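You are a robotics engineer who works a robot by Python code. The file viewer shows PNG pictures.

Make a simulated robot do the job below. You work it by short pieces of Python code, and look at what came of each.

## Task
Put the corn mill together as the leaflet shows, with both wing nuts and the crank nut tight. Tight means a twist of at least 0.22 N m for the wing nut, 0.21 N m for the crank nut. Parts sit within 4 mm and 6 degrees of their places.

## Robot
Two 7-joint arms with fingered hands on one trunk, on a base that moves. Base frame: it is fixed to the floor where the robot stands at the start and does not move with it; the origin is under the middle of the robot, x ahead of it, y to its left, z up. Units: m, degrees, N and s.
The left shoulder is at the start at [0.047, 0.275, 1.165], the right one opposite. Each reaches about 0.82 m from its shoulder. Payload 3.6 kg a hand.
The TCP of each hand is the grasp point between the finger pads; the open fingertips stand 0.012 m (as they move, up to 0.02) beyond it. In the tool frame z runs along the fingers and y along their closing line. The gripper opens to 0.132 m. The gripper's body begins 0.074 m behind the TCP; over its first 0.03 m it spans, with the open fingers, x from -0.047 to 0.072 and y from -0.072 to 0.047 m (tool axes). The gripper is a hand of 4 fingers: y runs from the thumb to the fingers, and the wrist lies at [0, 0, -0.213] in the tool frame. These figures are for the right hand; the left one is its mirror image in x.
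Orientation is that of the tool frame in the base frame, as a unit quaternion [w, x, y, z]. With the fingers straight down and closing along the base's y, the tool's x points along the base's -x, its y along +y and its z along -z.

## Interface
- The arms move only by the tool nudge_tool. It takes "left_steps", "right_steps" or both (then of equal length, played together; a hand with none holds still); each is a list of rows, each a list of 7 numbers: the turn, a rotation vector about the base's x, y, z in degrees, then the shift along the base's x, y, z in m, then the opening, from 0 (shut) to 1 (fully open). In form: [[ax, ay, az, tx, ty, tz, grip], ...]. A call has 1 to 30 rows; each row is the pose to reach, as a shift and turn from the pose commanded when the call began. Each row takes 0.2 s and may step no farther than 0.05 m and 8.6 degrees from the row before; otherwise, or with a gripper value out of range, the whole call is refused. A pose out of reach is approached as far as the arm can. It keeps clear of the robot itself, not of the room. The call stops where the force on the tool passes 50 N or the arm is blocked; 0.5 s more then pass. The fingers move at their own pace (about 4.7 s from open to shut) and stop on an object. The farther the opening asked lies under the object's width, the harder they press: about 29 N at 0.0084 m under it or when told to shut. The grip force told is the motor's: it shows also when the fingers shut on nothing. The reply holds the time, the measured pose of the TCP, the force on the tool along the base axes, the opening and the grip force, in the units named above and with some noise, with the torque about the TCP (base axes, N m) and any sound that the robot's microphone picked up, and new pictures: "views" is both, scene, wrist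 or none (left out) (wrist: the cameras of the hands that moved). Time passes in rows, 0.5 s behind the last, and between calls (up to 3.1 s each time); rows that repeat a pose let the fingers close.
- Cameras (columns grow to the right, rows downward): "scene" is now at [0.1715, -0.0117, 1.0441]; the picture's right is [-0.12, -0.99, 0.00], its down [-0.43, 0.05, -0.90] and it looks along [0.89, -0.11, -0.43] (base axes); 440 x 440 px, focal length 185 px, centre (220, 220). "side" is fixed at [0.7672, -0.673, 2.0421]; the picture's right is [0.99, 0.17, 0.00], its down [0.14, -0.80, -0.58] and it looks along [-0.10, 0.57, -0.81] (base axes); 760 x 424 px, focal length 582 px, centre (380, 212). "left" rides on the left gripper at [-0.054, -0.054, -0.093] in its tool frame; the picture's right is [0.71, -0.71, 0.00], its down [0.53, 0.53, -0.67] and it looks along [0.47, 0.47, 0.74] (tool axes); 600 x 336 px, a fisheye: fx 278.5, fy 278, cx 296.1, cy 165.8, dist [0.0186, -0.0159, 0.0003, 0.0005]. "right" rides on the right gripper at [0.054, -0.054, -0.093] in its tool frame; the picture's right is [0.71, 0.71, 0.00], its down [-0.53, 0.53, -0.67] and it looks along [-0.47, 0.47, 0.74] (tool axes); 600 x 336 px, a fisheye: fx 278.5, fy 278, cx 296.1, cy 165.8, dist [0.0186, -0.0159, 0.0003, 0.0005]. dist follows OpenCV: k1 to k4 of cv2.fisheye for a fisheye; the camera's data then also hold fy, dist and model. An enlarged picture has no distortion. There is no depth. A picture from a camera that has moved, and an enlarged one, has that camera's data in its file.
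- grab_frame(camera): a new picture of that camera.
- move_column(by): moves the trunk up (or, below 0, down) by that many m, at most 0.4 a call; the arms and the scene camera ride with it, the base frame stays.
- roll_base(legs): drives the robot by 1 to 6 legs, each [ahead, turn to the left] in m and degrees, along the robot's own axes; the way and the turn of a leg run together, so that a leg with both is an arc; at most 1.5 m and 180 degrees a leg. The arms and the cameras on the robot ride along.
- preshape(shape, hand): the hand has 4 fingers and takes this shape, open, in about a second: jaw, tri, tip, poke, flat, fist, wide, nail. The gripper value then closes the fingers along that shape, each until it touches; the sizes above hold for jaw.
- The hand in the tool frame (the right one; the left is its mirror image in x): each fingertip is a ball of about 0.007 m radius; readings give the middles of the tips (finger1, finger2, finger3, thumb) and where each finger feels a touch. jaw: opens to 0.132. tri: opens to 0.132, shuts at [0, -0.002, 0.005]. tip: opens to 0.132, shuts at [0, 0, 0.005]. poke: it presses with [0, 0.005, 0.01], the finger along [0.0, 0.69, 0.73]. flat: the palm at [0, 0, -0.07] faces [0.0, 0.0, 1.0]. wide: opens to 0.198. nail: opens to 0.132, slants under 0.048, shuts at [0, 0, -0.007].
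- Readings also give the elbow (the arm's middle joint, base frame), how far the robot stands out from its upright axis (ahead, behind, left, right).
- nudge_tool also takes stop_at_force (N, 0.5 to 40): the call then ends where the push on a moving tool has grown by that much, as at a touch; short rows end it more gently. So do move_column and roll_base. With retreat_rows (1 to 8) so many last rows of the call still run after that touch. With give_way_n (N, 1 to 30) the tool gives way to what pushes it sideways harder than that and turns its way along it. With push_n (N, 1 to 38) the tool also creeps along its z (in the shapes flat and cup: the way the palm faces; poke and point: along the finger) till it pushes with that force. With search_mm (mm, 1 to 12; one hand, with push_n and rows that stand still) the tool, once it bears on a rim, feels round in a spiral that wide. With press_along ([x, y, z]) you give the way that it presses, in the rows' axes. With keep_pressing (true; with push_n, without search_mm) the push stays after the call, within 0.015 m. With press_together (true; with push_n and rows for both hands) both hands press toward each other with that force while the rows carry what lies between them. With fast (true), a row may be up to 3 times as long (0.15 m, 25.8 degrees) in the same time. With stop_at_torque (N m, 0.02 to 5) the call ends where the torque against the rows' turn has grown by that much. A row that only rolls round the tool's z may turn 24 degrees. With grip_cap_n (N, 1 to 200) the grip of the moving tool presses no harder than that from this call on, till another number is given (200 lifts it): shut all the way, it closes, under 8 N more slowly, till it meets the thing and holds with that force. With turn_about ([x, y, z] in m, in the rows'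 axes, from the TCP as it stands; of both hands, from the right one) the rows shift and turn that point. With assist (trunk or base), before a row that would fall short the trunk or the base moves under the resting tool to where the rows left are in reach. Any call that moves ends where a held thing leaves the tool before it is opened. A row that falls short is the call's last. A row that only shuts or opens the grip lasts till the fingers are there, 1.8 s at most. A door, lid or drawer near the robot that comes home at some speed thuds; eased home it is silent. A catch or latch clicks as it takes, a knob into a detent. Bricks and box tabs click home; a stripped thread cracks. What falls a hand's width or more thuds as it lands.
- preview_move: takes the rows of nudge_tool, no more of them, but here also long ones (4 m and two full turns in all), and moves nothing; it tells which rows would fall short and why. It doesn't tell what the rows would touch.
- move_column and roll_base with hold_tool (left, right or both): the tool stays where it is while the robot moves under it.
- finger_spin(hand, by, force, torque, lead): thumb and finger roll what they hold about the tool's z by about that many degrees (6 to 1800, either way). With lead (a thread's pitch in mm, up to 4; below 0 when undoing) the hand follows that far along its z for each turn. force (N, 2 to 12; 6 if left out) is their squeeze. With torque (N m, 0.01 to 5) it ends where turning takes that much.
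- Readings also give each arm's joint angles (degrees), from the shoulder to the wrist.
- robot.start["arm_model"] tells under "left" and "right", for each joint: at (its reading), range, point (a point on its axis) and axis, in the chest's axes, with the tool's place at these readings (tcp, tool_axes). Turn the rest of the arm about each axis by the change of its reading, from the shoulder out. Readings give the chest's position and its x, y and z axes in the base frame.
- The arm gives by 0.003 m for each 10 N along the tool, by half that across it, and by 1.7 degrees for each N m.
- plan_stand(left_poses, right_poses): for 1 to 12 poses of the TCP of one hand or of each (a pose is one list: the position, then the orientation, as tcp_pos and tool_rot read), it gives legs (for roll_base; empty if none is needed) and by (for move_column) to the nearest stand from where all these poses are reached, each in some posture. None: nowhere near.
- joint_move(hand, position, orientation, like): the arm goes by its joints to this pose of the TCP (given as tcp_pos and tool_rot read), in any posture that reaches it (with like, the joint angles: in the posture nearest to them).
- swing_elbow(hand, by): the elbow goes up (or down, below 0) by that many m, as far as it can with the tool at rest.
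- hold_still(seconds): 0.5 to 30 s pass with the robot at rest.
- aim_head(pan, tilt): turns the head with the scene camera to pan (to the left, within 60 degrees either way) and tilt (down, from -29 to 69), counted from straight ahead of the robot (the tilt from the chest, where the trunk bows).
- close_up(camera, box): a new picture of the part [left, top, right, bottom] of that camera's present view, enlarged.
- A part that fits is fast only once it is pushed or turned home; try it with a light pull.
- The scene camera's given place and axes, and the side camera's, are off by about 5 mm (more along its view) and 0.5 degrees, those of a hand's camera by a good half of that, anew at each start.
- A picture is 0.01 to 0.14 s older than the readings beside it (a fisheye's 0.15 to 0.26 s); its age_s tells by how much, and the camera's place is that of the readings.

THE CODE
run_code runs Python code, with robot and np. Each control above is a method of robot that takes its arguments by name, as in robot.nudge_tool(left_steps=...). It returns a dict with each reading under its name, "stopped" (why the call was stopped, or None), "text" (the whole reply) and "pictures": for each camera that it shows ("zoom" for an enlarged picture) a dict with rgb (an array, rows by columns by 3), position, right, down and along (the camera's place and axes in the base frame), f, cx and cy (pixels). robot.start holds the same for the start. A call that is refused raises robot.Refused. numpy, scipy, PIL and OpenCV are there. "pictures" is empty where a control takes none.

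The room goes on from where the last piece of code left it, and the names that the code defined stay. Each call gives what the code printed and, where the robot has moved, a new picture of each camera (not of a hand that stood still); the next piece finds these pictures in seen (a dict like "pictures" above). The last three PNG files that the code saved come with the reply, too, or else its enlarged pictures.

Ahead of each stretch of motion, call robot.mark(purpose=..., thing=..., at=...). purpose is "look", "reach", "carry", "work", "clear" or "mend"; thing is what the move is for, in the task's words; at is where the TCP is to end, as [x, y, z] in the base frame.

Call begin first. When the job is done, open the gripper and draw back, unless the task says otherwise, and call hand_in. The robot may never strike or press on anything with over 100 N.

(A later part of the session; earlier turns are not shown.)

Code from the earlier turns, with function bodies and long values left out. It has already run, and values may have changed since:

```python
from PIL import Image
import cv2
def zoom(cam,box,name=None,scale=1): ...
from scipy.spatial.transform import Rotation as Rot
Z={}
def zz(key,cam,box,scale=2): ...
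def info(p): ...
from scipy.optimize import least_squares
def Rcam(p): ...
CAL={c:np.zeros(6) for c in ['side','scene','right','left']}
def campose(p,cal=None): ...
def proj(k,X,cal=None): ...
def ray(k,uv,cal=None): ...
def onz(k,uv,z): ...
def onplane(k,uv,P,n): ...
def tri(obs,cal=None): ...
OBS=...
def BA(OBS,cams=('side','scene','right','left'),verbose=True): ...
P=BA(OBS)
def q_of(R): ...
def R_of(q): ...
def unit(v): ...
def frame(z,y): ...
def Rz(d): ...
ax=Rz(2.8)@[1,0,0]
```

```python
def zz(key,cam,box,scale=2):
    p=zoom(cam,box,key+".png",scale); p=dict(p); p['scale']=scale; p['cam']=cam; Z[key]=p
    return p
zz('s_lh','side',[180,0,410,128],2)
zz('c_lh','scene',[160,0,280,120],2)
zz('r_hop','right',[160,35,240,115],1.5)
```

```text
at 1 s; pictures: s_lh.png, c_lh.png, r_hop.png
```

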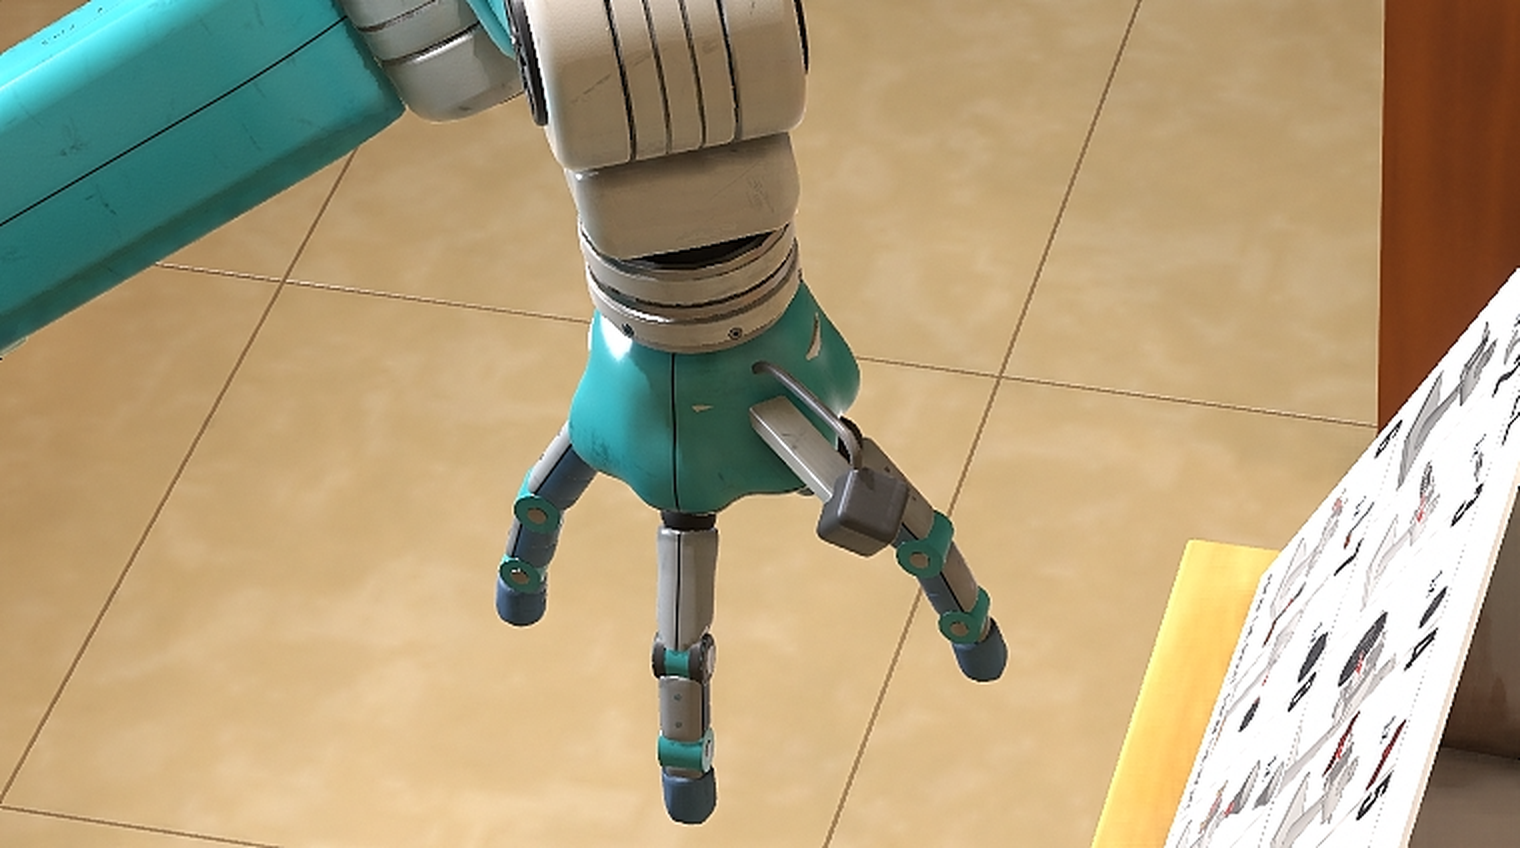

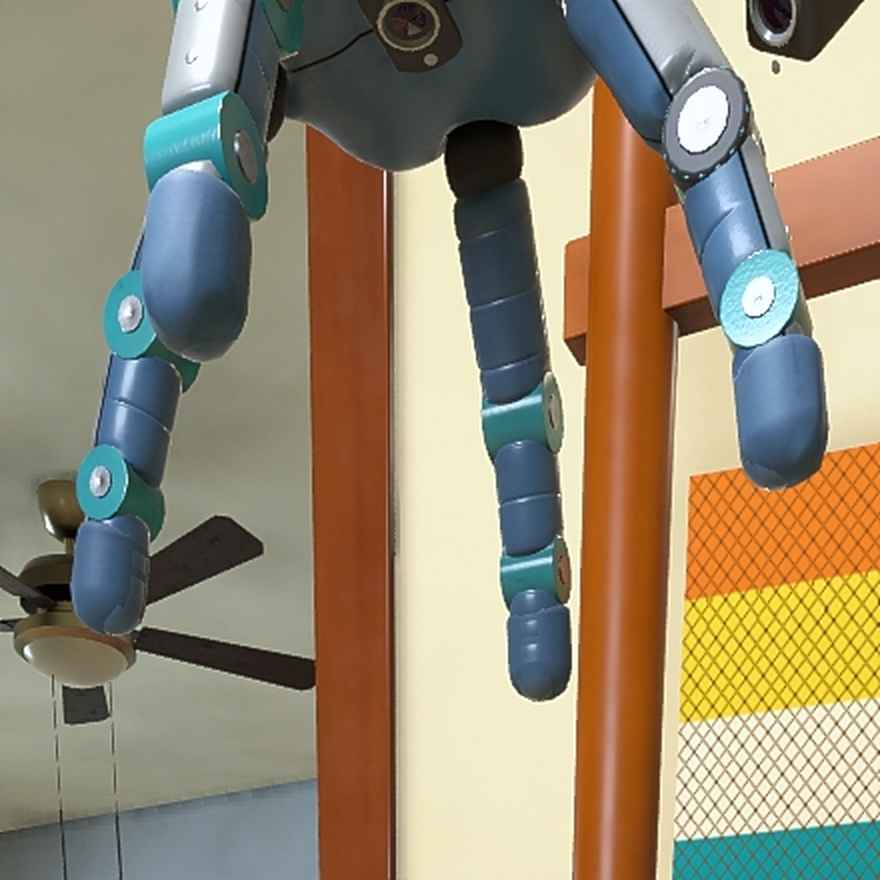

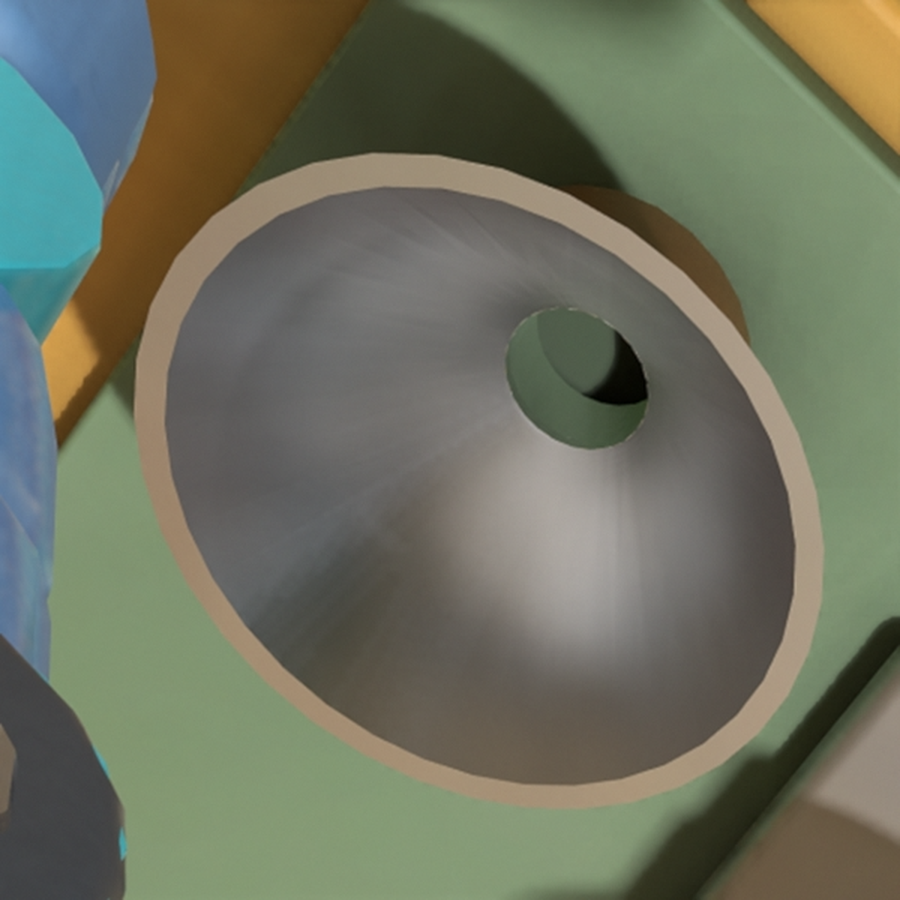

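```python
C0=np.array([0.5858,-0.0981,0.950]); ax0=Rz(2.8)@[1,0,0]; lat0=np.cross([0,0,1],ax0)
def loc(X): d=X-C0; return np.round(1000*np.array([d@ax0,d@lat0,d[2]]),1)
print('body')
for n,uv in dict(studRtip=(1030,634),studRthread=(948,627),postRend=(904,622),postLend=(963,202),studLtip=(1084,213),flangefront=(811,395),back=(222,335),step=(335,345)).items(): print(n,loc(onz('s_body',uv,0.950)))
def width(k,a,b,X):
    p=Z[k]; o,d=ray(k,(np.array(a)+b)/2); return round(1000*np.linalg.norm(onplane(k,a,X,d)-onplane(k,b,X,d)),1)
print('stud d',width('s_body',(925,606),(923,640),P['studR']),'post',width('s_body',(880,585),(875,653),P['studR']))
print('barrel',width('s_body',(690,250),(670,511),C0),'flange',width('s_body',(822,225),(790,563),C0),'bore',width('s_body',(820,298),(801,490),C0),'back',width('s_body',(290,221),(268,458),C0))
print('neck',width('s_body',(380,236),(630,236),P['neck']),width('s_body',(411,236),(599,236),P['neck']))
print('back hole',loc(onplane('c_body',(699,737),P['back'],ax0)),loc(onplane('c_body',(865,737),P['back'],ax0)),loc(P['back']))
for n,k,uv in [('FR','s_low',(962,332)),('NL','r_body',(1338,225))]: print(n,loc(onz(k,uv,0.809)))
for n,k,uv in [('FL','s_body',(1080,437)),('FR','r_body',(280,372)),('NL','r_body',(1335,265))]: print(n,loc(onz(k,uv,0.822)))
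print('auger')
A={'sqend_near':dict(s_parts=(377,102),c_parts=(47,684),r_parts=(1287,853)),'sqend_far':dict(s_parts=(433,107),c_parts=(69,650),r_parts=(1241,879)),
'bsq_near':dict(s_parts=(229,634),c_parts=(908,917),r_parts=(838,454)),'bsq_far':dict(s_parts=(277,640),c_parts=(914,882),r_parts=(811,487)),
'bsq0_near':dict(s_parts=(240,588),c_parts=(831,898),r_parts=(888,492)),'bsq0_far':dict(s_parts=(289,595),c_parts=(838,863),r_parts=(851,523))}
for n,o in A.items(): print(n,*tri(o))
za=0.8256
for n,uv in dict(tip=(233,722),thr0=(250,660),sq0=(268,610),fl0=(298,505),fl_last=(368,255),core_end=(388,190),end=(405,108)).items(): print(n,onz('s_parts',uv,za))
Xa=np.array([.52,.1,za])
print('core',width('s_parts',(339,200),(425,215),Xa),'journal',width('s_parts',(247,545),(314,560),Xa),'flight',width('s_parts',(249,402),(402,400),Xa),width('s_parts',(237,490),(360,515),Xa))
for n,uv in dict(end=(28,705),core_end=(145,725),fl0=(650,858),sq0=(830,905),thr0=(928,933),tip=(1046,962)).items(): print(n,onplane('c_parts',uv,np.array([.5215,.1,0]),unit([1,-.028,0])))
print('rails',[onz('s_parts',uv,0.8155) for uv in [(209,542),(312,195),(375,570),(471,221)]])
print('disc',width('s_body',(934,265),(1223,265),P['disc']),width('s_body',(1015,237),(1144,237),P['disc']))
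print([onz('c_parts2',uv,0.8295) for uv in [(745,579),(824,595),(819,622),(739,605)]])
print([onz('r_parts',uv,0.8295) for uv in [(150,829),(195,801),(238,834),(195,864)]])
print('disc z',[onplane('c_parts2',uv,P['disc'],unit([1,0,0])) for uv in [(602,632),(598,668),(951,700),(946,738),(702,590),(698,640)]])
print('wing',width('s_parts',(506,695),(584,695),P['w2']),[onplane('s_parts',uv,P['w2'],unit([.028,1,0])) for uv in [(457,642),(470,637),(456,668),(630,700),(612,686),(626,733)]])
print('wing1',[onplane('s_parts',uv,P['w1'],unit([.028,1,0])) for uv in [(655,367),(787,422)]])
print(tri(dict(s_parts=(470,639),c_parts2=(587,845),r_parts=(668,632))),tri(dict(s_parts=(614,687),c_parts2=(645,765),r_parts=(530,692))))
print(tri(dict(s_parts=(655,367),c_parts2=(148,673),r_parts=(822,887))),tri(dict(s_parts=(787,424),c_parts2=(238,614),r_parts=(686,929))))
print('cnut',[onz('s_parts2',uv,0.8283)-P['cnut'] for uv in [(966,656),(1017,673),(1039,718),(1020,763),(968,782),(916,764),(895,720),(915,675)]])
print([onplane('c_parts2',uv,P['cnut'],unit([1,0,0])) for uv in [(758,392),(754,428),(780,472),(858,478),(900,404)]])
print('crank hub',width('s_parts2',(940,96),(1054,96),P['hub']),[onz('s_parts2',uv,0.8236)-P['hub'] for uv in [(974,73),(1024,79),(1020,120),(969,113)]],'arm',width('s_parts2',(945,200),(1011,208),P['hub']),'handle',width('s_parts2',(891,345),(1011,345),P['handle']))
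print([onplane('c_parts2',uv,P['handle'],unit([1,-.028,0])) for uv in [(460,208),(572,215),(452,290),(558,295),(461,380),(534,388),(535,402),(531,420),(63,372),(66,318)]])
print('bar',[onz('s_parts',uv,0.8175) for uv in [(882,386),(957,327),(1321,655),(1246,712)]],width('s_parts',(1057,505),(1145,505),P['boss']))
def fitcircle(obs,X0,r0,n=np.array([0,0,1.])):
    def f(x):
        return [np.linalg.norm(onplane(k,uv,x[:3],n)-x[:3])-x[3] for k,L in obs.items() for uv in L]
    s=least_squares(f,list(X0)+[r0],x_scale=.001); return s.x,np.round(1000*s.fun,1)
print('hopper',fitcircle(dict(s_low=[(85,440),(522,415),(320,222),(288,640)],r_hop=[(135,385),(823,570),(400,153),(555,808)]),[.53,-.23,.88],.05))
print('sticks',[onz('s_parts',uv,0.816) for uv in [(580,580),(769,613),(525,790)]])
```

```text
body
studRtip [ 96.3 -41.6   0. ]
studRthread [ 82.  -41.9   0. ]
postRend [ 74.3 -41.9   0. ]
postLend [74.2 42.7  0. ]
studLtip [96.2 43.   0. ]
flangefront [52.2  0.3  0. ]
back [-53.6  -0.2   0. ]
step [-33.3   0.2   0. ]
stud d 5.8 post 11.7
barrel 46.2 flange 60.0 bore 34.1 back 41.9
neck 43.0 32.3
back hole [-51.8   7.9  -1.4] [-51.8  -6.9   1. ] [-51.8   0.4  -0.3]
FR [  94.3  -60.9 -141. ]
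NL [ -51.9   65.5 -141. ]
FL [  94.2   66.1 -128. ]
FR [  95.2  -62.2 -128. ]
NL [ -51.7   65.  -128. ]
auger
sqend_near [0.518  0.1689 0.832 ] [0.5, 0.2, 0.6]
sqend_far [0.5298 0.1695 0.8315] [0.2, 0.1, 0.2]
bsq_near [0.5164 0.0339 0.8294] [0.8, 1.1, 1.4]
bsq_far [0.5254 0.0345 0.8295] [0.2, 0.2, 0.2]
bsq0_near [0.5157 0.0451 0.83  ] [0.3, 0.3, 0.3]
bsq0_far [0.5255 0.0453 0.8298] [0.3, 0.1, 0.4]
tip [0.5202 0.0161 0.8256]
thr0 [0.5203 0.031  0.8256]
sq0 [0.5214 0.0433 0.8256]
fl0 [0.5219 0.0693 0.8256]
fl_last [0.523  0.1332 0.8256]
core_end [0.5237 0.1504 0.8256]
end [0.5228 0.1722 0.8256]
core 18.3 journal 14.3 flight 32.0 26.2
end [0.5236 0.1745 0.8232]
core_end [0.523  0.1534 0.8254]
fl0 [0.5207 0.0715 0.8258]
sq0 [0.52   0.0455 0.8261]
thr0 [0.5196 0.032  0.8258]
tip [0.5192 0.0163 0.8262]
rails [array([0.5036, 0.0634, 0.8155]), array([0.5058, 0.1532, 0.8155]), array([0.5391, 0.0625, 0.8155]), array([0.541 , 0.1523, 0.8155])]
disc 57.8 25.8
[array([0.6764, 0.0194, 0.8295]), array([0.6756, 0.0062, 0.8295]), array([0.6639, 0.0071, 0.8295]), array([0.6648, 0.0203, 0.8295])]
[array([0.6754, 0.0064, 0.8295]), array([0.6632, 0.0077, 0.8295]), array([0.6641, 0.0197, 0.8295]), array([0.6765, 0.0192, 0.8295])]
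disc z [array([0.67  , 0.0424, 0.8165]), array([0.67  , 0.0424, 0.809 ]), array([ 0.67  , -0.0159,  0.8163]), array([ 0.67  , -0.016 ,  0.8087]), array([0.67  , 0.0265, 0.8287]), array([0.67  , 0.0261, 0.8186])]
wing 15.9 [array([0.5626, 0.0369, 0.8348]), array([0.5655, 0.0368, 0.8377]), array([0.5619, 0.0369, 0.8244]), array([0.5982, 0.0359, 0.8236]), array([0.5946, 0.036 , 0.8279]), array([0.597 , 0.0359, 0.8101])]
wing1 [array([0.5904, 0.1066, 0.8391]), array([0.6182, 0.1058, 0.8266])]
(array([0.565 , 0.0398, 0.8323]), [0.4, 0.4, 0.5]) (array([0.5954, 0.0333, 0.8311]), [0.6, 0.2, 0.4])
(array([0.5897, 0.1113, 0.8321]), [0.4, 0.4, 0.5]) (array([0.6188, 0.1018, 0.8313]), [0.5, 0.2, 0.4])
cnut [array([-0.0018,  0.0138,  0.    ]), array([0.0086, 0.0116, 0.    ]), array([0.014 , 0.0023, 0.    ]), array([ 0.0114, -0.0084,  0.    ]), array([ 0.0018, -0.0143,  0.    ]), array([-0.0087, -0.012 ,  0.    ]), array([-0.014, -0.003,  0.   ]), array([-0.0113,  0.0078,  0.    ])]
[array([0.7806, 0.018 , 0.8265]), array([0.7806, 0.0178, 0.818 ]), array([0.7806, 0.0116, 0.8087]), array([ 0.7806, -0.0037,  0.8103]), array([ 0.7806, -0.0095,  0.8288])]
crank hub 24.0 [array([-0.0054,  0.0051,  0.    ]), array([0.0052, 0.0053, 0.    ]), array([ 0.0055, -0.0052,  0.    ]), array([-0.0053, -0.0052,  0.    ])] arm 14.0 handle 23.7
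[array([0.7674, 0.0821, 0.8637]), array([0.7667, 0.0591, 0.8658]), array([0.7674, 0.082 , 0.8444]), array([0.7668, 0.0601, 0.8471]), array([0.7673, 0.0782, 0.8235]), array([0.7669, 0.0629, 0.8246]), array([0.7668, 0.0623, 0.8213]), array([0.7668, 0.0628, 0.8169]), array([0.7698, 0.1678, 0.8084]), array([0.7698, 0.1679, 0.8222])]
bar [array([0.6353, 0.124 , 0.8175]), array([0.6485, 0.1415, 0.8175]), array([0.7353, 0.0739, 0.8175]), array([0.722 , 0.0578, 0.8175])] 18.2
hopper (array([ 0.5329, -0.2396,  0.8893,  0.0537]), array([-0.2, -0.1,  0.3,  0.2, -0.1, -0.1,  0. , -0.1]))
sticks [array([0.5815, 0.067 , 0.816 ]), array([0.6215, 0.0657, 0.816 ]), array([0.5801, 0.0159, 0.816 ])]
at 1 s; pictures: none, as the robot has not moved
```

```python
print('leg foot',onz('c0',(303,416),0),onz('c0',(311,415),0))
o,d=ray('r_all',(1025,405)); 
for uv in [(170,372),(170,420)]:
    print(uv,[onplane('c0',uv,np.array([x,0,0]),np.array([1.,0,0])) for x in(0.47,0.5)])
print([onplane('r_all',(1025,405),np.array([x,0,0]),np.array([1.,0,0])) for x in(0.47,0.5)])
print('leaflet top',onplane('c0',(78,121),np.array([0,0.23,0]),np.array([0,1.,0])))
AM=robot.start['arm_model']
def fk(hand,q):
    m=AM[hand]; R=np.eye(3); t=np.zeros(3); pts=[]; axs=[]
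    for i in range(7):
        p=np.array(m['point'][i]); a=unit(m['axis'][i]); pts.append(R@p+t); axs.append(R@a)
        Ri=Rot.from_rotvec(a*np.radians(q[i]-m['at'][i])).as_matrix()
        t=t+R@(p-Ri@p); R=R@Ri
    return R@np.array(m['tcp'])+t, R@np.array(m['tool_axes']).T, np.array(pts), np.array(axs)
CH0=np.array(robot.start['chest position']); CR0=np.array(robot.start['chest axes']).T
def chest(bx,by,h,dz): return np.array([bx,by,dz])+Rz(h)@CH0, Rz(h)@CR0
def ik(hand,pos,R,ch,q0,it=60,free7=False):
    cp,cR=ch; p=cR.T@(np.array(pos)-cp); Rt=cR.T@R; rg=np.array(AM[hand]['range'],float).copy(); q=np.array(q0,float)
    if free7: rg[6]=[-1e4,1e4]
    for _ in range(it):
        t,Rc,pts,axs=fk(hand,q); e=np.r_[p-t,0.2*Rot.from_matrix(Rt@Rc.T).as_rotvec()]
        if np.linalg.norm(e)<2e-4: break
        J=np.vstack([np.cross(axs,t-pts).T,0.2*axs.T]); w=np.ones(7)
        for k in range(3):
            Jw=J*w; dq=np.degrees(Jw.T@np.linalg.solve(Jw@Jw.T+1e-4*np.eye(6),e))
            bad=((q<=rg[:,0]+1e-6)&(dq<0))|((q>=rg[:,1]-1e-6)&(dq>0))
            if not bad.any(): break
            w[bad]=0
        m=np.abs(dq).max(); dq*=min(1,20/max(m,1e-9)); q=np.clip(q+dq,rg[:,0],rg[:,1])
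    return q,np.linalg.norm(e),cp+pts@cR.T
for h in['left','right']:
    t,R,pts,_=fk(h,robot.start[h+'_joint angles']); print(h,CH0+CR0@t,robot.start[h+'_tcp_pos'])
down=lambda yaw: Rz(yaw)@frame([0,0,-1],[0,1,0])
def test(stand,yaw,C=C0):
    ch=chest(*stand); a=Rz(yaw)@[1,0,0]; l=np.cross([0,0,1],a); print('stand',stand,'yaw',yaw)
    T=[('right','neck',C+[0,0,.02],down(0)),('right','auger',[.523,.16,.83],down(0)),('right','augerin',C+a*.21,down(0)),('right','disc',[.67,.013,.83],down(0)),('right','bar',[.686,.1,.83],down(0)),('right','w1',[.604,.106,.83],down(0)),
       ('right','far',C+a*.09+l*.042,frame(-a,[0,0,1])),('right','far2',C+a*.14+l*.042,frame(-a,[0,0,1])),('right','near',C+a*.09-l*.042,frame(-a,[0,0,1])),
       ('left','crank',[.77,.156,.83],down(0)),('left','cnut',[.781,.004,.83],down(0)),('left','cr_on',C-a*.07,frame(a,[0,0,1])),('left','cr_on2',C-a*.12,frame(a,[0,0,1]))]
    for h,n,p,R in T:
        q,e,pts=ik(h,p,R,ch,robot.start[h+'_joint angles'],free7=True); print(' ',h,n,np.round(q),round(e*1000,1),'elbow',np.round(pts[3],2))
test((0.2,0,0,-0.05),-70)
test((0.2,0,0,-0.1),-80)
```

```text
leg foot [ 0.4564 -0.3933  0.    ] [ 0.4551 -0.4273  0.    ]
(170, 372) [array([0.47  , 0.0905, 0.4289]), array([0.5   , 0.1009, 0.3674])]
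(170, 420) [array([0.47  , 0.1244, 0.1266]), array([0.5   , 0.1381, 0.0349])]
[array([0.47  , 0.117 , 0.1596]), array([ 0.5   ,  0.188 , -0.0563])]
leaflet top [0.6463 0.23   1.0645]
left [0.4491 0.1764 1.2101] [0.4502, 0.1773, 1.2093]
right [ 0.3694 -0.1963  1.1818] [0.3708, -0.1974, 1.1805]
stand (0.2, 0, 0, -0.05) yaw -70
  right neck [ 94.  45. -69. 111. -79.  93. 176.] 0.0 elbow [ 0.54 -0.38  1.16]
  right auger [ 97.  -5. -83.  72. -89.  79. 186.] 0.0 elbow [ 0.52 -0.12  1.09]
  right augerin [ 78.  69. -63. 104. -83.  95. 143.] 0.0 elbow [ 0.46 -0.51  1.14]
  right disc [ 87.  17. -79.  73. -93.  83. 163.] 0.2 elbow [ 0.56 -0.25  1.08]
  right bar [ 93.  -3. -78.  42. -90.  83. 153.] 0.1 elbow [ 0.53 -0.14  1.08]
  right w1 [ 93.   3. -81.  69. -90.  81. 174.] 0.1 elbow [ 0.54 -0.17  1.09]
  right far [ 46.  47. -39.  74. -28.  85.  91.] 0.1 elbow [ 0.46 -0.46  0.96]
  right far2 [ 49.  48. -40.  63. -26.  94.  88.] 0.1 elbow [ 0.46 -0.47  0.97]
  right near [ 35.  60. -37.  94. -23.  78.  89.] 0.0 elbow [ 0.39 -0.53  0.97]
  left crank [ 80.  33. -73.  64. -95.  85. -43.] 0.0 elbow [0.55 0.34 1.07]
  left cnut [ 91.  -2. -74.  16. -91.  84. -54.] 0.2 elbow [0.53 0.15 1.07]
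  left cr_on [  34.   39.  -54.  129. -158.   19. -152.] 0.0 elbow [0.41 0.44 0.89]
  left cr_on2 [   7.   19.  -25.  134. -115.   45. -210.] 0.1 elbow [0.29 0.37 0.8 ]
stand (0.2, 0, 0, -0.1) yaw -80
  right neck [ 98.  46. -66. 108. -73.  97. 175.] 0.0 elbow [ 0.53 -0.38  1.14]
  right auger [102.  -3. -79.  74. -84.  83. 186.] 0.1 elbow [ 0.52 -0.13  1.08]
  right augerin [ 81.  75. -59. 110. -77.  99. 145.] 0.0 elbow [ 0.44 -0.52  1.11]
  right disc [ 92.  19. -76.  75. -89.  87. 163.] 0.1 elbow [ 0.56 -0.25  1.06]
  right bar [ 97.  -1. -76.  44. -87.  87. 154.] 0.0 elbow [ 0.53 -0.14  1.06]
  right w1 [ 97.   6. -78.  71. -86.  85. 174.] 0.0 elbow [ 0.54 -0.18  1.07]
  right far [ 40.  57. -33.  91. -26.  70.  98.] 0.0 elbow [ 0.42 -0.51  0.93]
  right far2 [ 41.  61. -34.  84. -21.  78.  94.] 0.0 elbow [ 0.41 -0.52  0.94]
  right near [ 28.  69. -30. 110. -18.  62.  92.] 0.0 elbow [ 0.35 -0.56  0.95]
  left crank [ 84.  35. -71.  65. -92.  90. -43.] 0.0 elbow [0.55 0.35 1.05]
  left cnut [ 95.   3. -73.  24. -90.  88. -50.] 0.2 elbow [0.54 0.17 1.05]
  left cr_on [  55.   50.  -63.  126. -148.    5. -143.] 0.0 elbow [0.47 0.46 0.94]
  left cr_on2 [  44.   56.  -53.  130.  -80.    8. -212.] 0.1 elbow [0.43 0.5  0.93]
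at 1 s; pictures: none, as the robot has not moved
```

```python
from scipy.spatial.transform import Slerp
S=dict(robot.start)
def upd(r,hand=None,quiet=False):
    S.update({k:v for k,v in r.items() if k!='pictures'})
    if not quiet:
        extra=[l for l in r['text'].split('\n') if not any(l.startswith(p) for p in('left_','right_','t:','trunk travel','robot x','stands out','chest ','head pan'))]
        if extra: print(' | '.join(extra))
        for h in ([hand] if hand else ['left','right']):
            print(h,'pos',S[h+'_tcp_pos'],'rot',S[h+'_tool_rot'],'F',S[h+'_ft_force'],'T',S[h+'_ft_torque'],'w',S[h+'_width'],'gf',S[h+'_gripper_force'],'q',S[h+'_joint angles'],'elbow',S[h+'_elbow'],
                  {k:v for k,v in r.items() if k.startswith(h) and k not in robot.start})
    return r
robot.mark(purpose="reach",thing="corn mill body",at=[0.556,-0.197,1.18])
r=upd(robot.roll_base(legs=[[0.185,0]]))
r=robot.aim_head(pan=-6,tilt=30); upd(r,quiet=True)
print(r['text'])
pv=robot.preview_move(right_steps=[[0,0,60,0.02,0.05,-0.03,1],[0,0,137,0.03,0.1,-0.1,1],[0,0,137,0.03,0.1,-0.2,1]])
print(pv.keys(),pv['text'])
g=robot.grab_frame(camera='right'); print(g.keys(),g['text'])
```

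```text
left pos [0.6363, 0.1773, 1.2084] rot [-0.001, 0.0, 1.0, 0.0] F [0.0, 0.0, 0.2] T [0.0, -0.02, -0.02] w 0.1321 gf 0.0 q [106.9, 50.8, -58.9, 83.0, -69.2, 115.2, -27.1] elbow [0.4957, 0.3915, 1.2873] {}
right pos [0.5559, -0.1965, 1.1807] rot [-0.001, 0.0, 1.0, 0.0] F [0.1, 0.3, -0.6] T [0.01, 0.01, -0.02] w 0.1316 gf 0.0 q [103.5, 62.1, -56.3, 106.9, -60.5, 109.7, 165.7] elbow [0.4643, -0.4473, 1.2868] {}
t: 4.8
left_tcp_pos: [0.6366, 0.1772, 1.2081]
left_tool_rot: [-0.001, 0.0, 1.0, 0.0]
left_ft_force: [0.6, -0.2, 0.2]
left_ft_torque: [-0.02, -0.02, 0.02]
left_width: 0.1321
left_gripper_force: 0.0
left_shape: jaw
left_fingertips: [[-0.0726, -0.0004, 0.0048], [0.0004, 0.0733, 0.0052], [0.0732, 0.0001, 0.0052], [0.0003, -0.0732, 0.0046]]
left_joint angles: [106.9, 50.8, -58.9, 83.0, -69.2, 115.2, -27.1]
left_elbow: [0.4957, 0.3915, 1.2873]
right_tcp_pos: [0.5561, -0.1965, 1.1805]
right_tool_rot: [-0.001, 0.0, 1.0, 0.0]
right_ft_force: [0.7, 0.2, 0.3]
right_ft_torque: [0.02, 0.01, -0.01]
right_width: 0.1316
right_gripper_force: 0.0
right_shape: jaw
right_fingertips: [[0.0723, 0.0002, 0.0048], [-0.0004, 0.0723, 0.0049], [-0.0723, -0.0001, 0.0053], [-0.0003, -0.0729, 0.0053]]
right_joint angles: [103.5, 62.1, -56.3, 106.9, -60.5, 109.7, 165.7]
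right_elbow: [0.4643, -0.4473, 1.2868]
trunk travel left (down, up): [-0.417, 0.259]
robot x, y, heading: [0.1869, 0.0015, -0.1]
stands out: [0.531, 0.26, 0.465, 0.515]
chest position: [0.1951, -0.0005, 1.1394]
chest axes: [[0.9995, -0.0001, -0.0324], [0.0001, 1.0, 0.0], [0.0324, 0.0, 0.9995]]
head pan, tilt: [-6.1, 30.1]
dict_keys(['stopped', 'text', 'every row is in reach', 'right fingertips at the last pose, as now bent (base frame)', 'pictures']) every row is in reach
right fingertips at the last pose, as now bent (base frame): [[0.638, -0.146, 0.977], [0.537, -0.149, 0.977], [0.533, -0.047, 0.977], [0.636, -0.043, 0.977]]
dict_keys(['stopped', 'text', 'taken', 'pictures']) taken
at 5 s; pictures: scene, right, left, side
```

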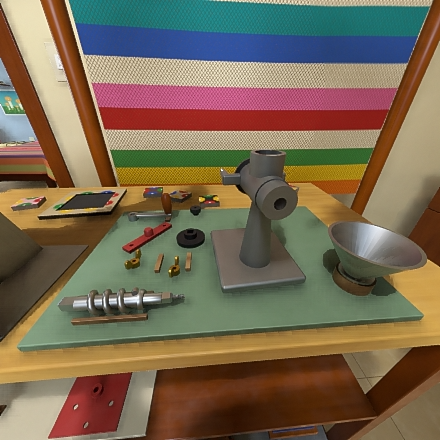

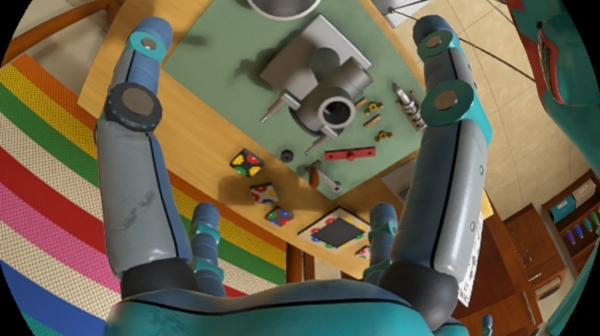

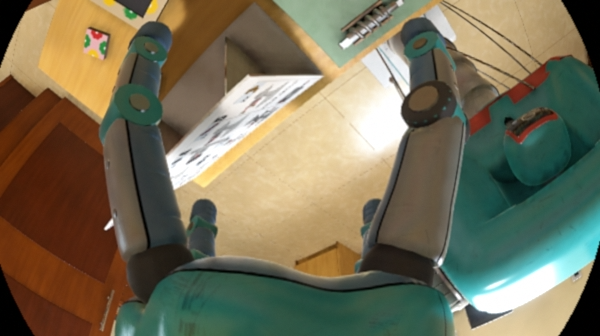

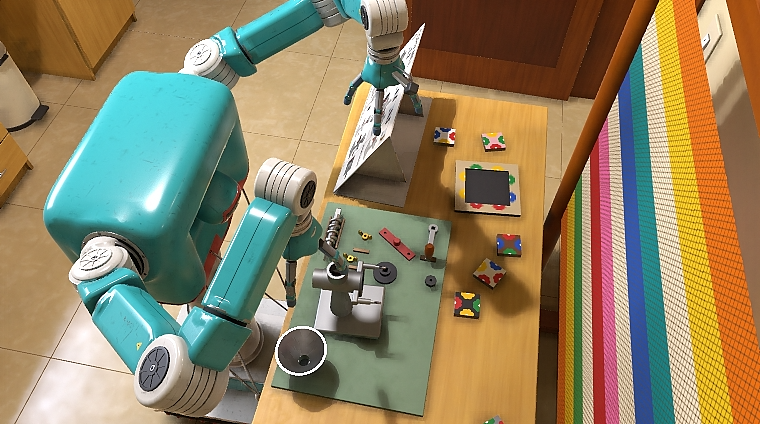

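```python
from PIL import ImageDraw
def rawproj(p,X,cam):
    pp=dict(p,cam=cam); o,R=campose(pp); q=(np.asarray(X)-o)@R
    if p.get('model')=='fisheye':
        r=np.hypot(q[0],q[1]); th=np.arctan2(r,q[2]); k=p['dist']; td=th*(1+k[0]*th**2+k[1]*th**4+k[2]*th**6+k[3]*th**8)
        return np.array([p['cx']+p['f']*td*q[0]/r,p['cy']+p['fy']*td*q[1]/r]),np.linalg.norm(q)
    return np.array([p['cx']+p['f']*q[0]/q[2],p['cy']+p['f']*q[1]/q[2]]),q[2]
def look(key,cam,X,size,scale=None):
    p=robot.grab_frame(camera=cam)['pictures'][cam]; uv,d=rawproj(p,X,cam); H,W=p['rgb'].shape[:2]
    hw=size/2*p['f']/d; hh=hw*(424/760 if cam=='side' else 1)
    hw=min(hw,W/2); hh=min(hh,H/2)
    u=np.clip(uv[0],hw,W-hw); v=np.clip(uv[1],hh,H-hh)
    if scale is None: scale={'side':2,'scene':2.5,'right':2,'left':2}[cam]
    return zz(key,cam,[int(round(u-hw)),int(round(v-hh)),int(round(u+hw)),int(round(v+hh))],scale)
def draw(key,pts=(),lines=(),gamma=1,name=None):
    p=Z[key]; a=p['rgb']
    if gamma!=1: a=(255*(a/255.)**gamma).astype(np.uint8)
    im=Image.fromarray(a); im=im.resize((int(im.width*p['scale']),int(im.height*p['scale'])),Image.LANCZOS); d=ImageDraw.Draw(im)
    for X in pts:
        u,v=proj(key,X); d.line([u-6,v,u+6,v],fill=(0,255,255)); d.line([u,v-6,u,v+6],fill=(0,255,255))
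    for L in lines:
        d.line([tuple(x) for x in proj(key,np.array(L))],fill=(255,0,255))
    im.save(name or key+'.png')
def blob(key,X,rad=0.006):
    p=Z[key]; uv=proj(key,X)/p['scale']; d=np.linalg.norm(np.array(X)-p['position']); r=int(rad/d*p['f']*1.3)+2
    g=p['rgb'].astype(float).max(2); u0,v0=int(uv[0]),int(uv[1])
    if u0<r or v0<r or u0+r>=g.shape[1] or v0+r>=g.shape[0]: return None
    w=cv2.resize(g[v0-r:v0+r+1,u0-r:u0+r+1],None,fx=4,fy=4,interpolation=cv2.INTER_CUBIC); return w,(u0-r,v0-r)
look('c1','scene',[.60,.08,.82],0.19); draw('c1',P.values())
look('r1','right',[.66,.03,.85],0.33); draw('r1',P.values())
look('l1','left',[.52,.11,.825],0.2); draw('l1',P.values())
```

```text
at 5 s; pictures: c1.png, r1.png, l1.png
```

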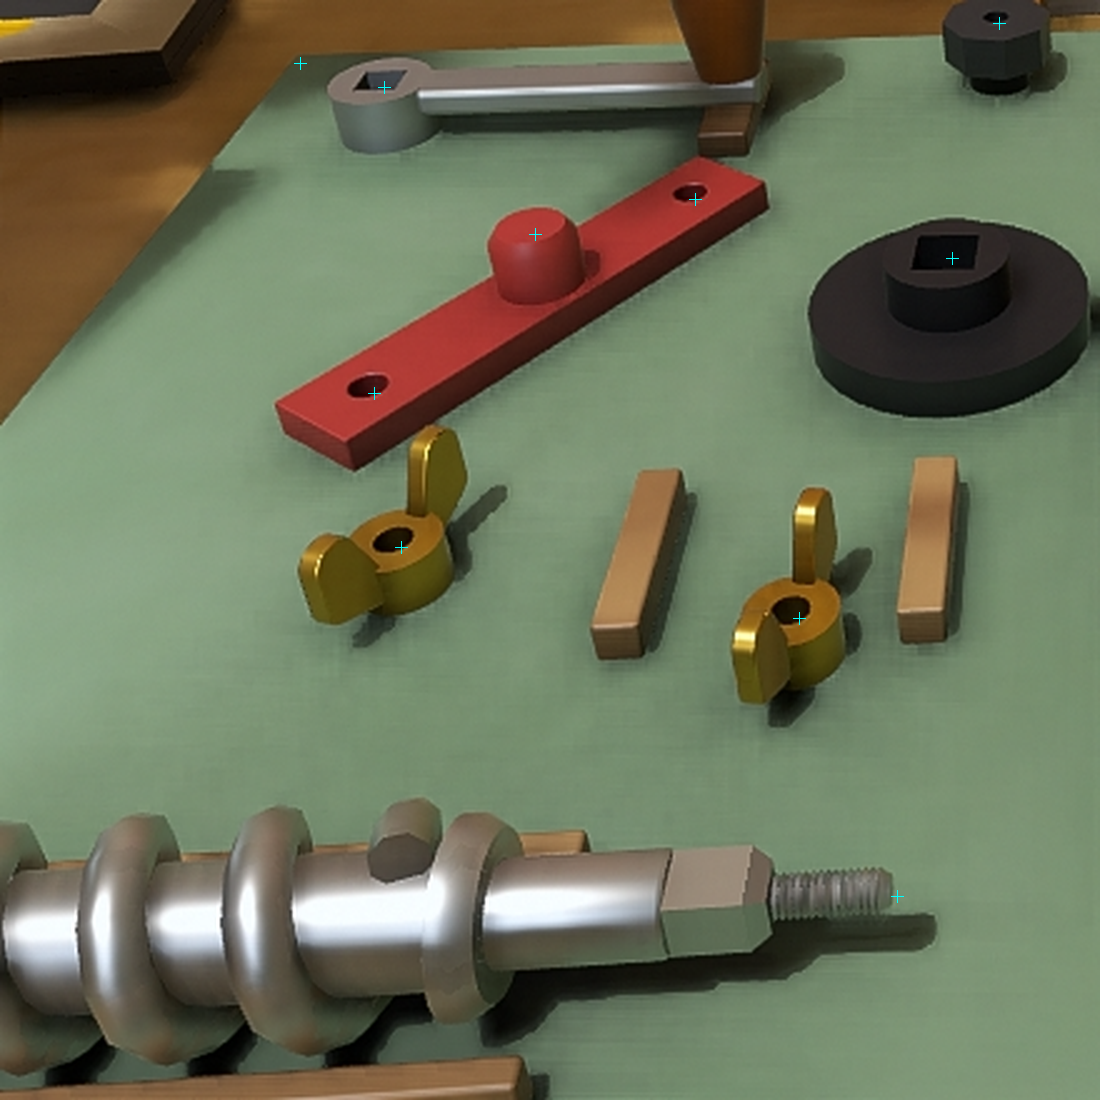

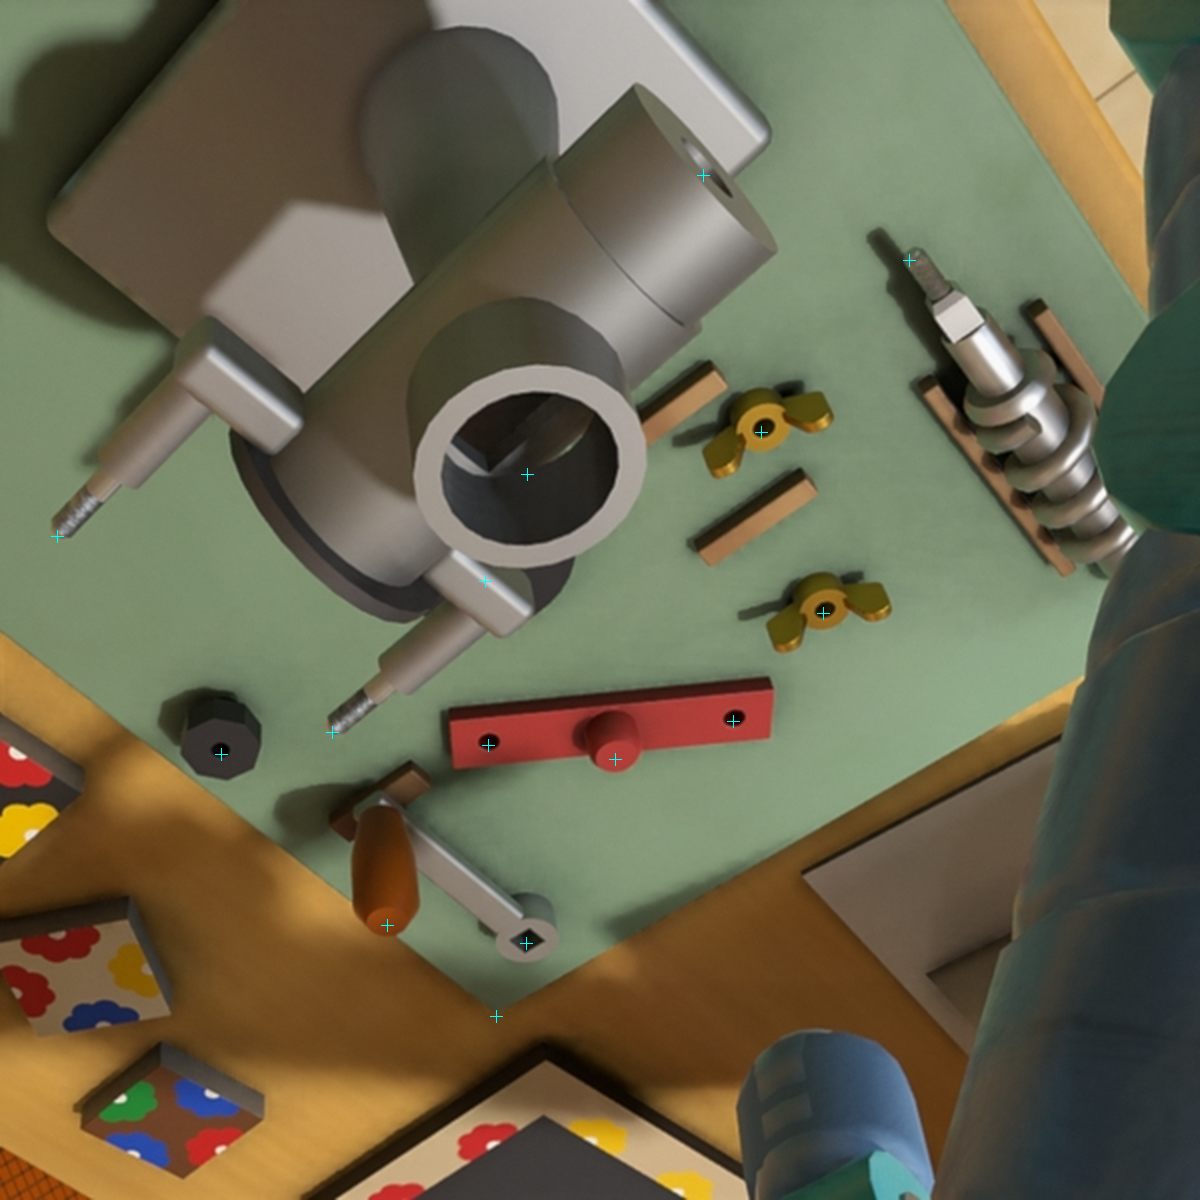

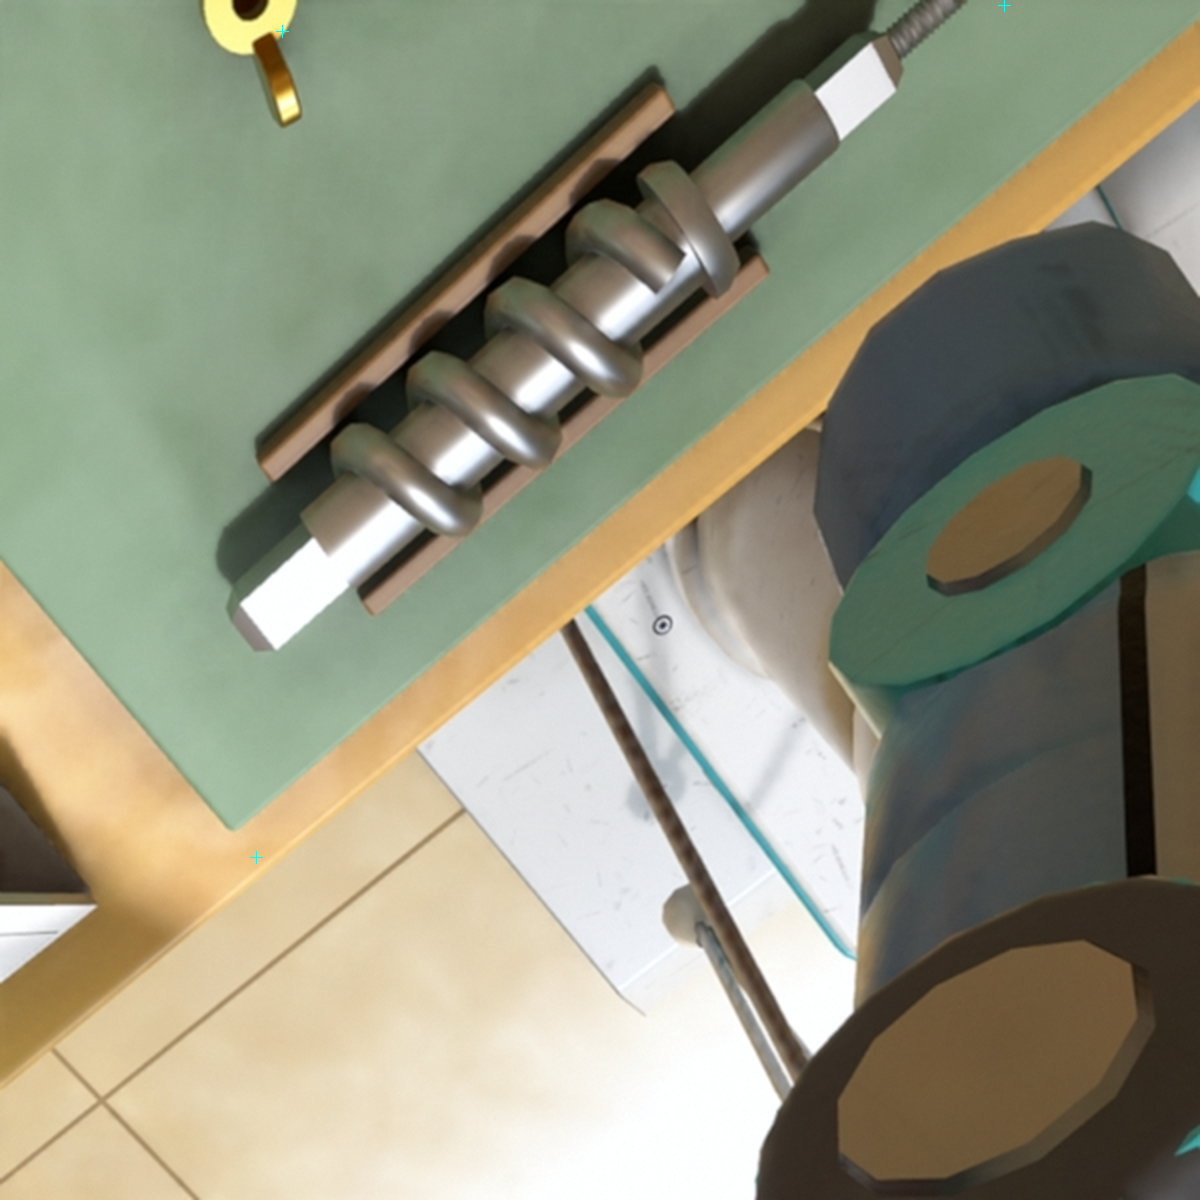

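```python
def addobs(key,D):
    for n,uv in D.items(): OBS.setdefault(n,{})[key]=uv
addobs('c1',dict(barA=(368,385),barB=(690,192),boss=(533,226),w1=(393,540),w2=(790,610),hub=(380,81),cnut=(995,17),disc=(945,252),matFL=(297,57),augtip=(893,891)))
addobs('r1',dict(barA=(734,717),barB=(489,742),boss=(616,754),w1=(825,609),w2=(764,427),hub=(527,940),cnut=(220,751),handle=(387,921),neck=(530,467),back=(706,167),studR=(60,532),studL=(335,728),augtip=(913,254),matFL=(497,1013)))
addobs('l1',dict(matNL=(232,829),w2=(249,5)))
OBS['sqend_near']=dict(s_parts=(377,102),c_parts=(47,684),r_parts=(1287,853),l1=(275,648)); OBS['sqend_far']=dict(s_parts=(433,107),c_parts=(69,650),r_parts=(1241,879),l1=(240,599))
OBS['bsq0_far']=dict(s_parts=(289,595),c_parts=(838,863),r_parts=(851,523),l1=(815,93),c1=(672,850))
P=BA(OBS)
for n,o in OBS.items(): print(n,*tri(o))
def pose(h): return np.array(S[h+'_tcp_pos']),R_of(S[h+'_tool_rot'])
CMD={h:list(pose(h))+[1.0] for h in['left','right']}
def sync(h): CMD[h][0],CMD[h][1]=pose(h)
def mkpath(h,wps,v=0.035,w=8.0,smooth=0.0,n=None,gv=0.045):
    # wps: list of (pos,R,grip); None keeps the one before. Returns poses, one for each row
    K=[tuple(CMD[h])]
    for p,R,g in wps: K.append((K[-1][0] if p is None else np.array(p,float),K[-1][1] if R is None else R,K[-1][2] if g is None else g))
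    c=[0]
    for A,B in zip(K,K[1:]): c.append(c[-1]+max(np.linalg.norm(B[0]-A[0])/v,np.degrees(Rot.from_matrix(B[1]@A[1].T).magnitude())/w,abs(B[2]-A[2])/gv,1e-3))
    N=n or int(np.ceil(c[-1]-1e-6)); t=np.minimum(np.linspace(0,c[-1],N+1),c[-1])
    Pp=np.array([np.interp(t,c,[k[0][i] for k in K]) for i in range(3)]).T
    for _ in range(int(smooth)): Pp[1:-1]=0.25*Pp[:-2]+0.5*Pp[1:-1]+0.25*Pp[2:]
    Rs=Slerp(c,Rot.from_matrix([k[1] for k in K]))(t).as_matrix(); G=np.interp(t,c,[k[2] for k in K])
    return [(Pp[i],Rs[i],G[i]) for i in range(1,N+1)]
def rows_of(h,path):
    p0,R0,_=CMD[h]
    return [[float(x) for x in np.r_[np.degrees(Rot.from_matrix(R@R0.T).as_rotvec()),p-p0,np.clip(g,0,1)]] for p,R,g in path]
def run(paths,quiet=False,**kw):
    n=max(len(p) for p in paths.values()); paths={h:p+[p[-1]]*(n-len(p)) for h,p in paths.items()}
    for i in range(0,n,30):
        r=robot.nudge_tool(**{h+'_steps':rows_of(h,p[i:i+30]) for h,p in paths.items()},**kw)
        last=i+30>=n or r['stopped']
        upd(r,list(paths)[0] if len(paths)==1 else None,quiet=quiet or not last)
        for h,p in paths.items():
            CMD[h]=list(p[i:i+30][-1])
            if r['stopped'] or 'push_n' in kw or 'give_way_n' in kw: sync(h)
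        if r['stopped']:
            if not quiet: print('STOPPED:',r['stopped'])
            break
    return r
def go(h,wps,v=0.035,w=8.0,smooth=0,hold=0,gv=0.045,**kw):
    p=mkpath(h,wps,v,w,smooth,gv=gv); return run({h:p+[p[-1]]*hold},**kw)
def prev(h,wps,**kw):
    p=mkpath(h,wps,**kw)
    if len(p)>30: p=mkpath(h,wps,n=30,**kw)
    print(robot.preview_move(**{h+'_steps':rows_of(h,p)})['text'])
def mark(purpose,thing,at): robot.mark(purpose=purpose,thing=thing,at=[float(x) for x in at])
G=lambda w: w/0.132
N=P['neck']
wp=[([N[0],N[1]-0.01,1.09],down(110),0.65),([N[0],N[1],1.025],down(137.8),G(0.066))]
prev('right',wp)
mark('reach','corn mill body',[N[0],N[1],0.981])
r=go('right',wp,smooth=2)
look('r2','right',[.56,-.1,.9],0.35); draw('r2',P.values())
```

```text
side [0.4012 1.627  1.8268] [-0.1447  0.2309  0.2274]
scene [ 5.7297 -1.6447  0.1034] [-0.1272  0.4172 -0.1646]
right [-0.7878  0.5815  1.9588] [ 0.2055 -0.2581  0.109 ]
left [ 4.3453  1.8444 -4.6534] [-0.0313  0.2411  0.4901]
barA [0.6531 0.1195 0.8185] [0.1, 0.2, 0.3, 0.1, 0.1, 0.2, 0.3]
barB [0.7194 0.0681 0.8183] [0.1, 0.1, 0.1, 0.1, 0.1, 0.1, 0.1, 0.0]
boss [0.6865 0.0937 0.832 ] [0.2, 0.5, 0.2, 0.5, 0.5]
w1 [0.6053 0.1009 0.8211] [0.1, 0.1, 0.0, 0.1, 0.1]
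w2 [0.5923 0.0501 0.8025] [15.6, 21.5, 6.1, 16.1, 9.3, 51.1]
hub [0.7704 0.1494 0.8241] [0.1, 0.1, 0.1, 0.0, 0.2]
handle [0.7677 0.0647 0.874 ] [0.2, 0.1, 0.0, 0.3]
cnut [ 0.7808 -0.0013  0.8292] [0.2, 0.1, 0.1, 0.3]
disc [0.6706 0.0082 0.8306] [0.3, 0.2, 0.1, 0.2]
matNL [0.4882 0.1975 0.8094] [0.3, 0.2, 0.1]
matFL [0.8157 0.1871 0.8092] [0.2, 0.3, 0.3, 0.1, 0.1]
augtip [0.5213 0.012  0.8272] [0.2, 0.1, 0.3, 0.7, 0.2]
neck [ 0.5865 -0.1015  0.9964] [0.2, 0.1, 0.1, 0.1]
studL [ 0.68   -0.0549  0.9508] [0.1, 0.2, 0.2]
studR [ 0.6838 -0.1388  0.9509] [0.1, 0.3, 0.3]
back [ 0.535  -0.1036  0.9506] [0.1, 0.1, 0.0]
sqend_near [0.5204 0.1638 0.8328] [0.6, 0.2, 0.6, 0.3]
sqend_far [0.5322 0.1639 0.8324] [0.3, 0.2, 0.4, 0.8]
bsq0_far [0.5267 0.0403 0.8318] [0.6, 0.5, 0.3, 1.0, 0.4]
every row is in reach
right fingertips at the last pose, as now bent (base frame): [[0.64, -0.15, 1.021], [0.538, -0.155, 1.021], [0.533, -0.053, 1.021], [0.635, -0.047, 1.021]]
right joints allow a turn about the tool's z of: [140.0, -210.0]
right pos [0.5863, -0.1013, 1.0268] rot [0.002, 0.933, -0.361, -0.002] F [0.5, 0.1, 0.3] T [-0.04, 0.01, 0.01] w 0.0658 gf 0.1 q [90.7, 43.4, -64.2, 107.6, -80.7, 97.5, 36.2] elbow [0.5245, -0.3821, 1.1994] {"right joints allow a turn about the tool's z of": [140.0, -210.0]}
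at 9 s; pictures: scene, right, side, r2.png
```

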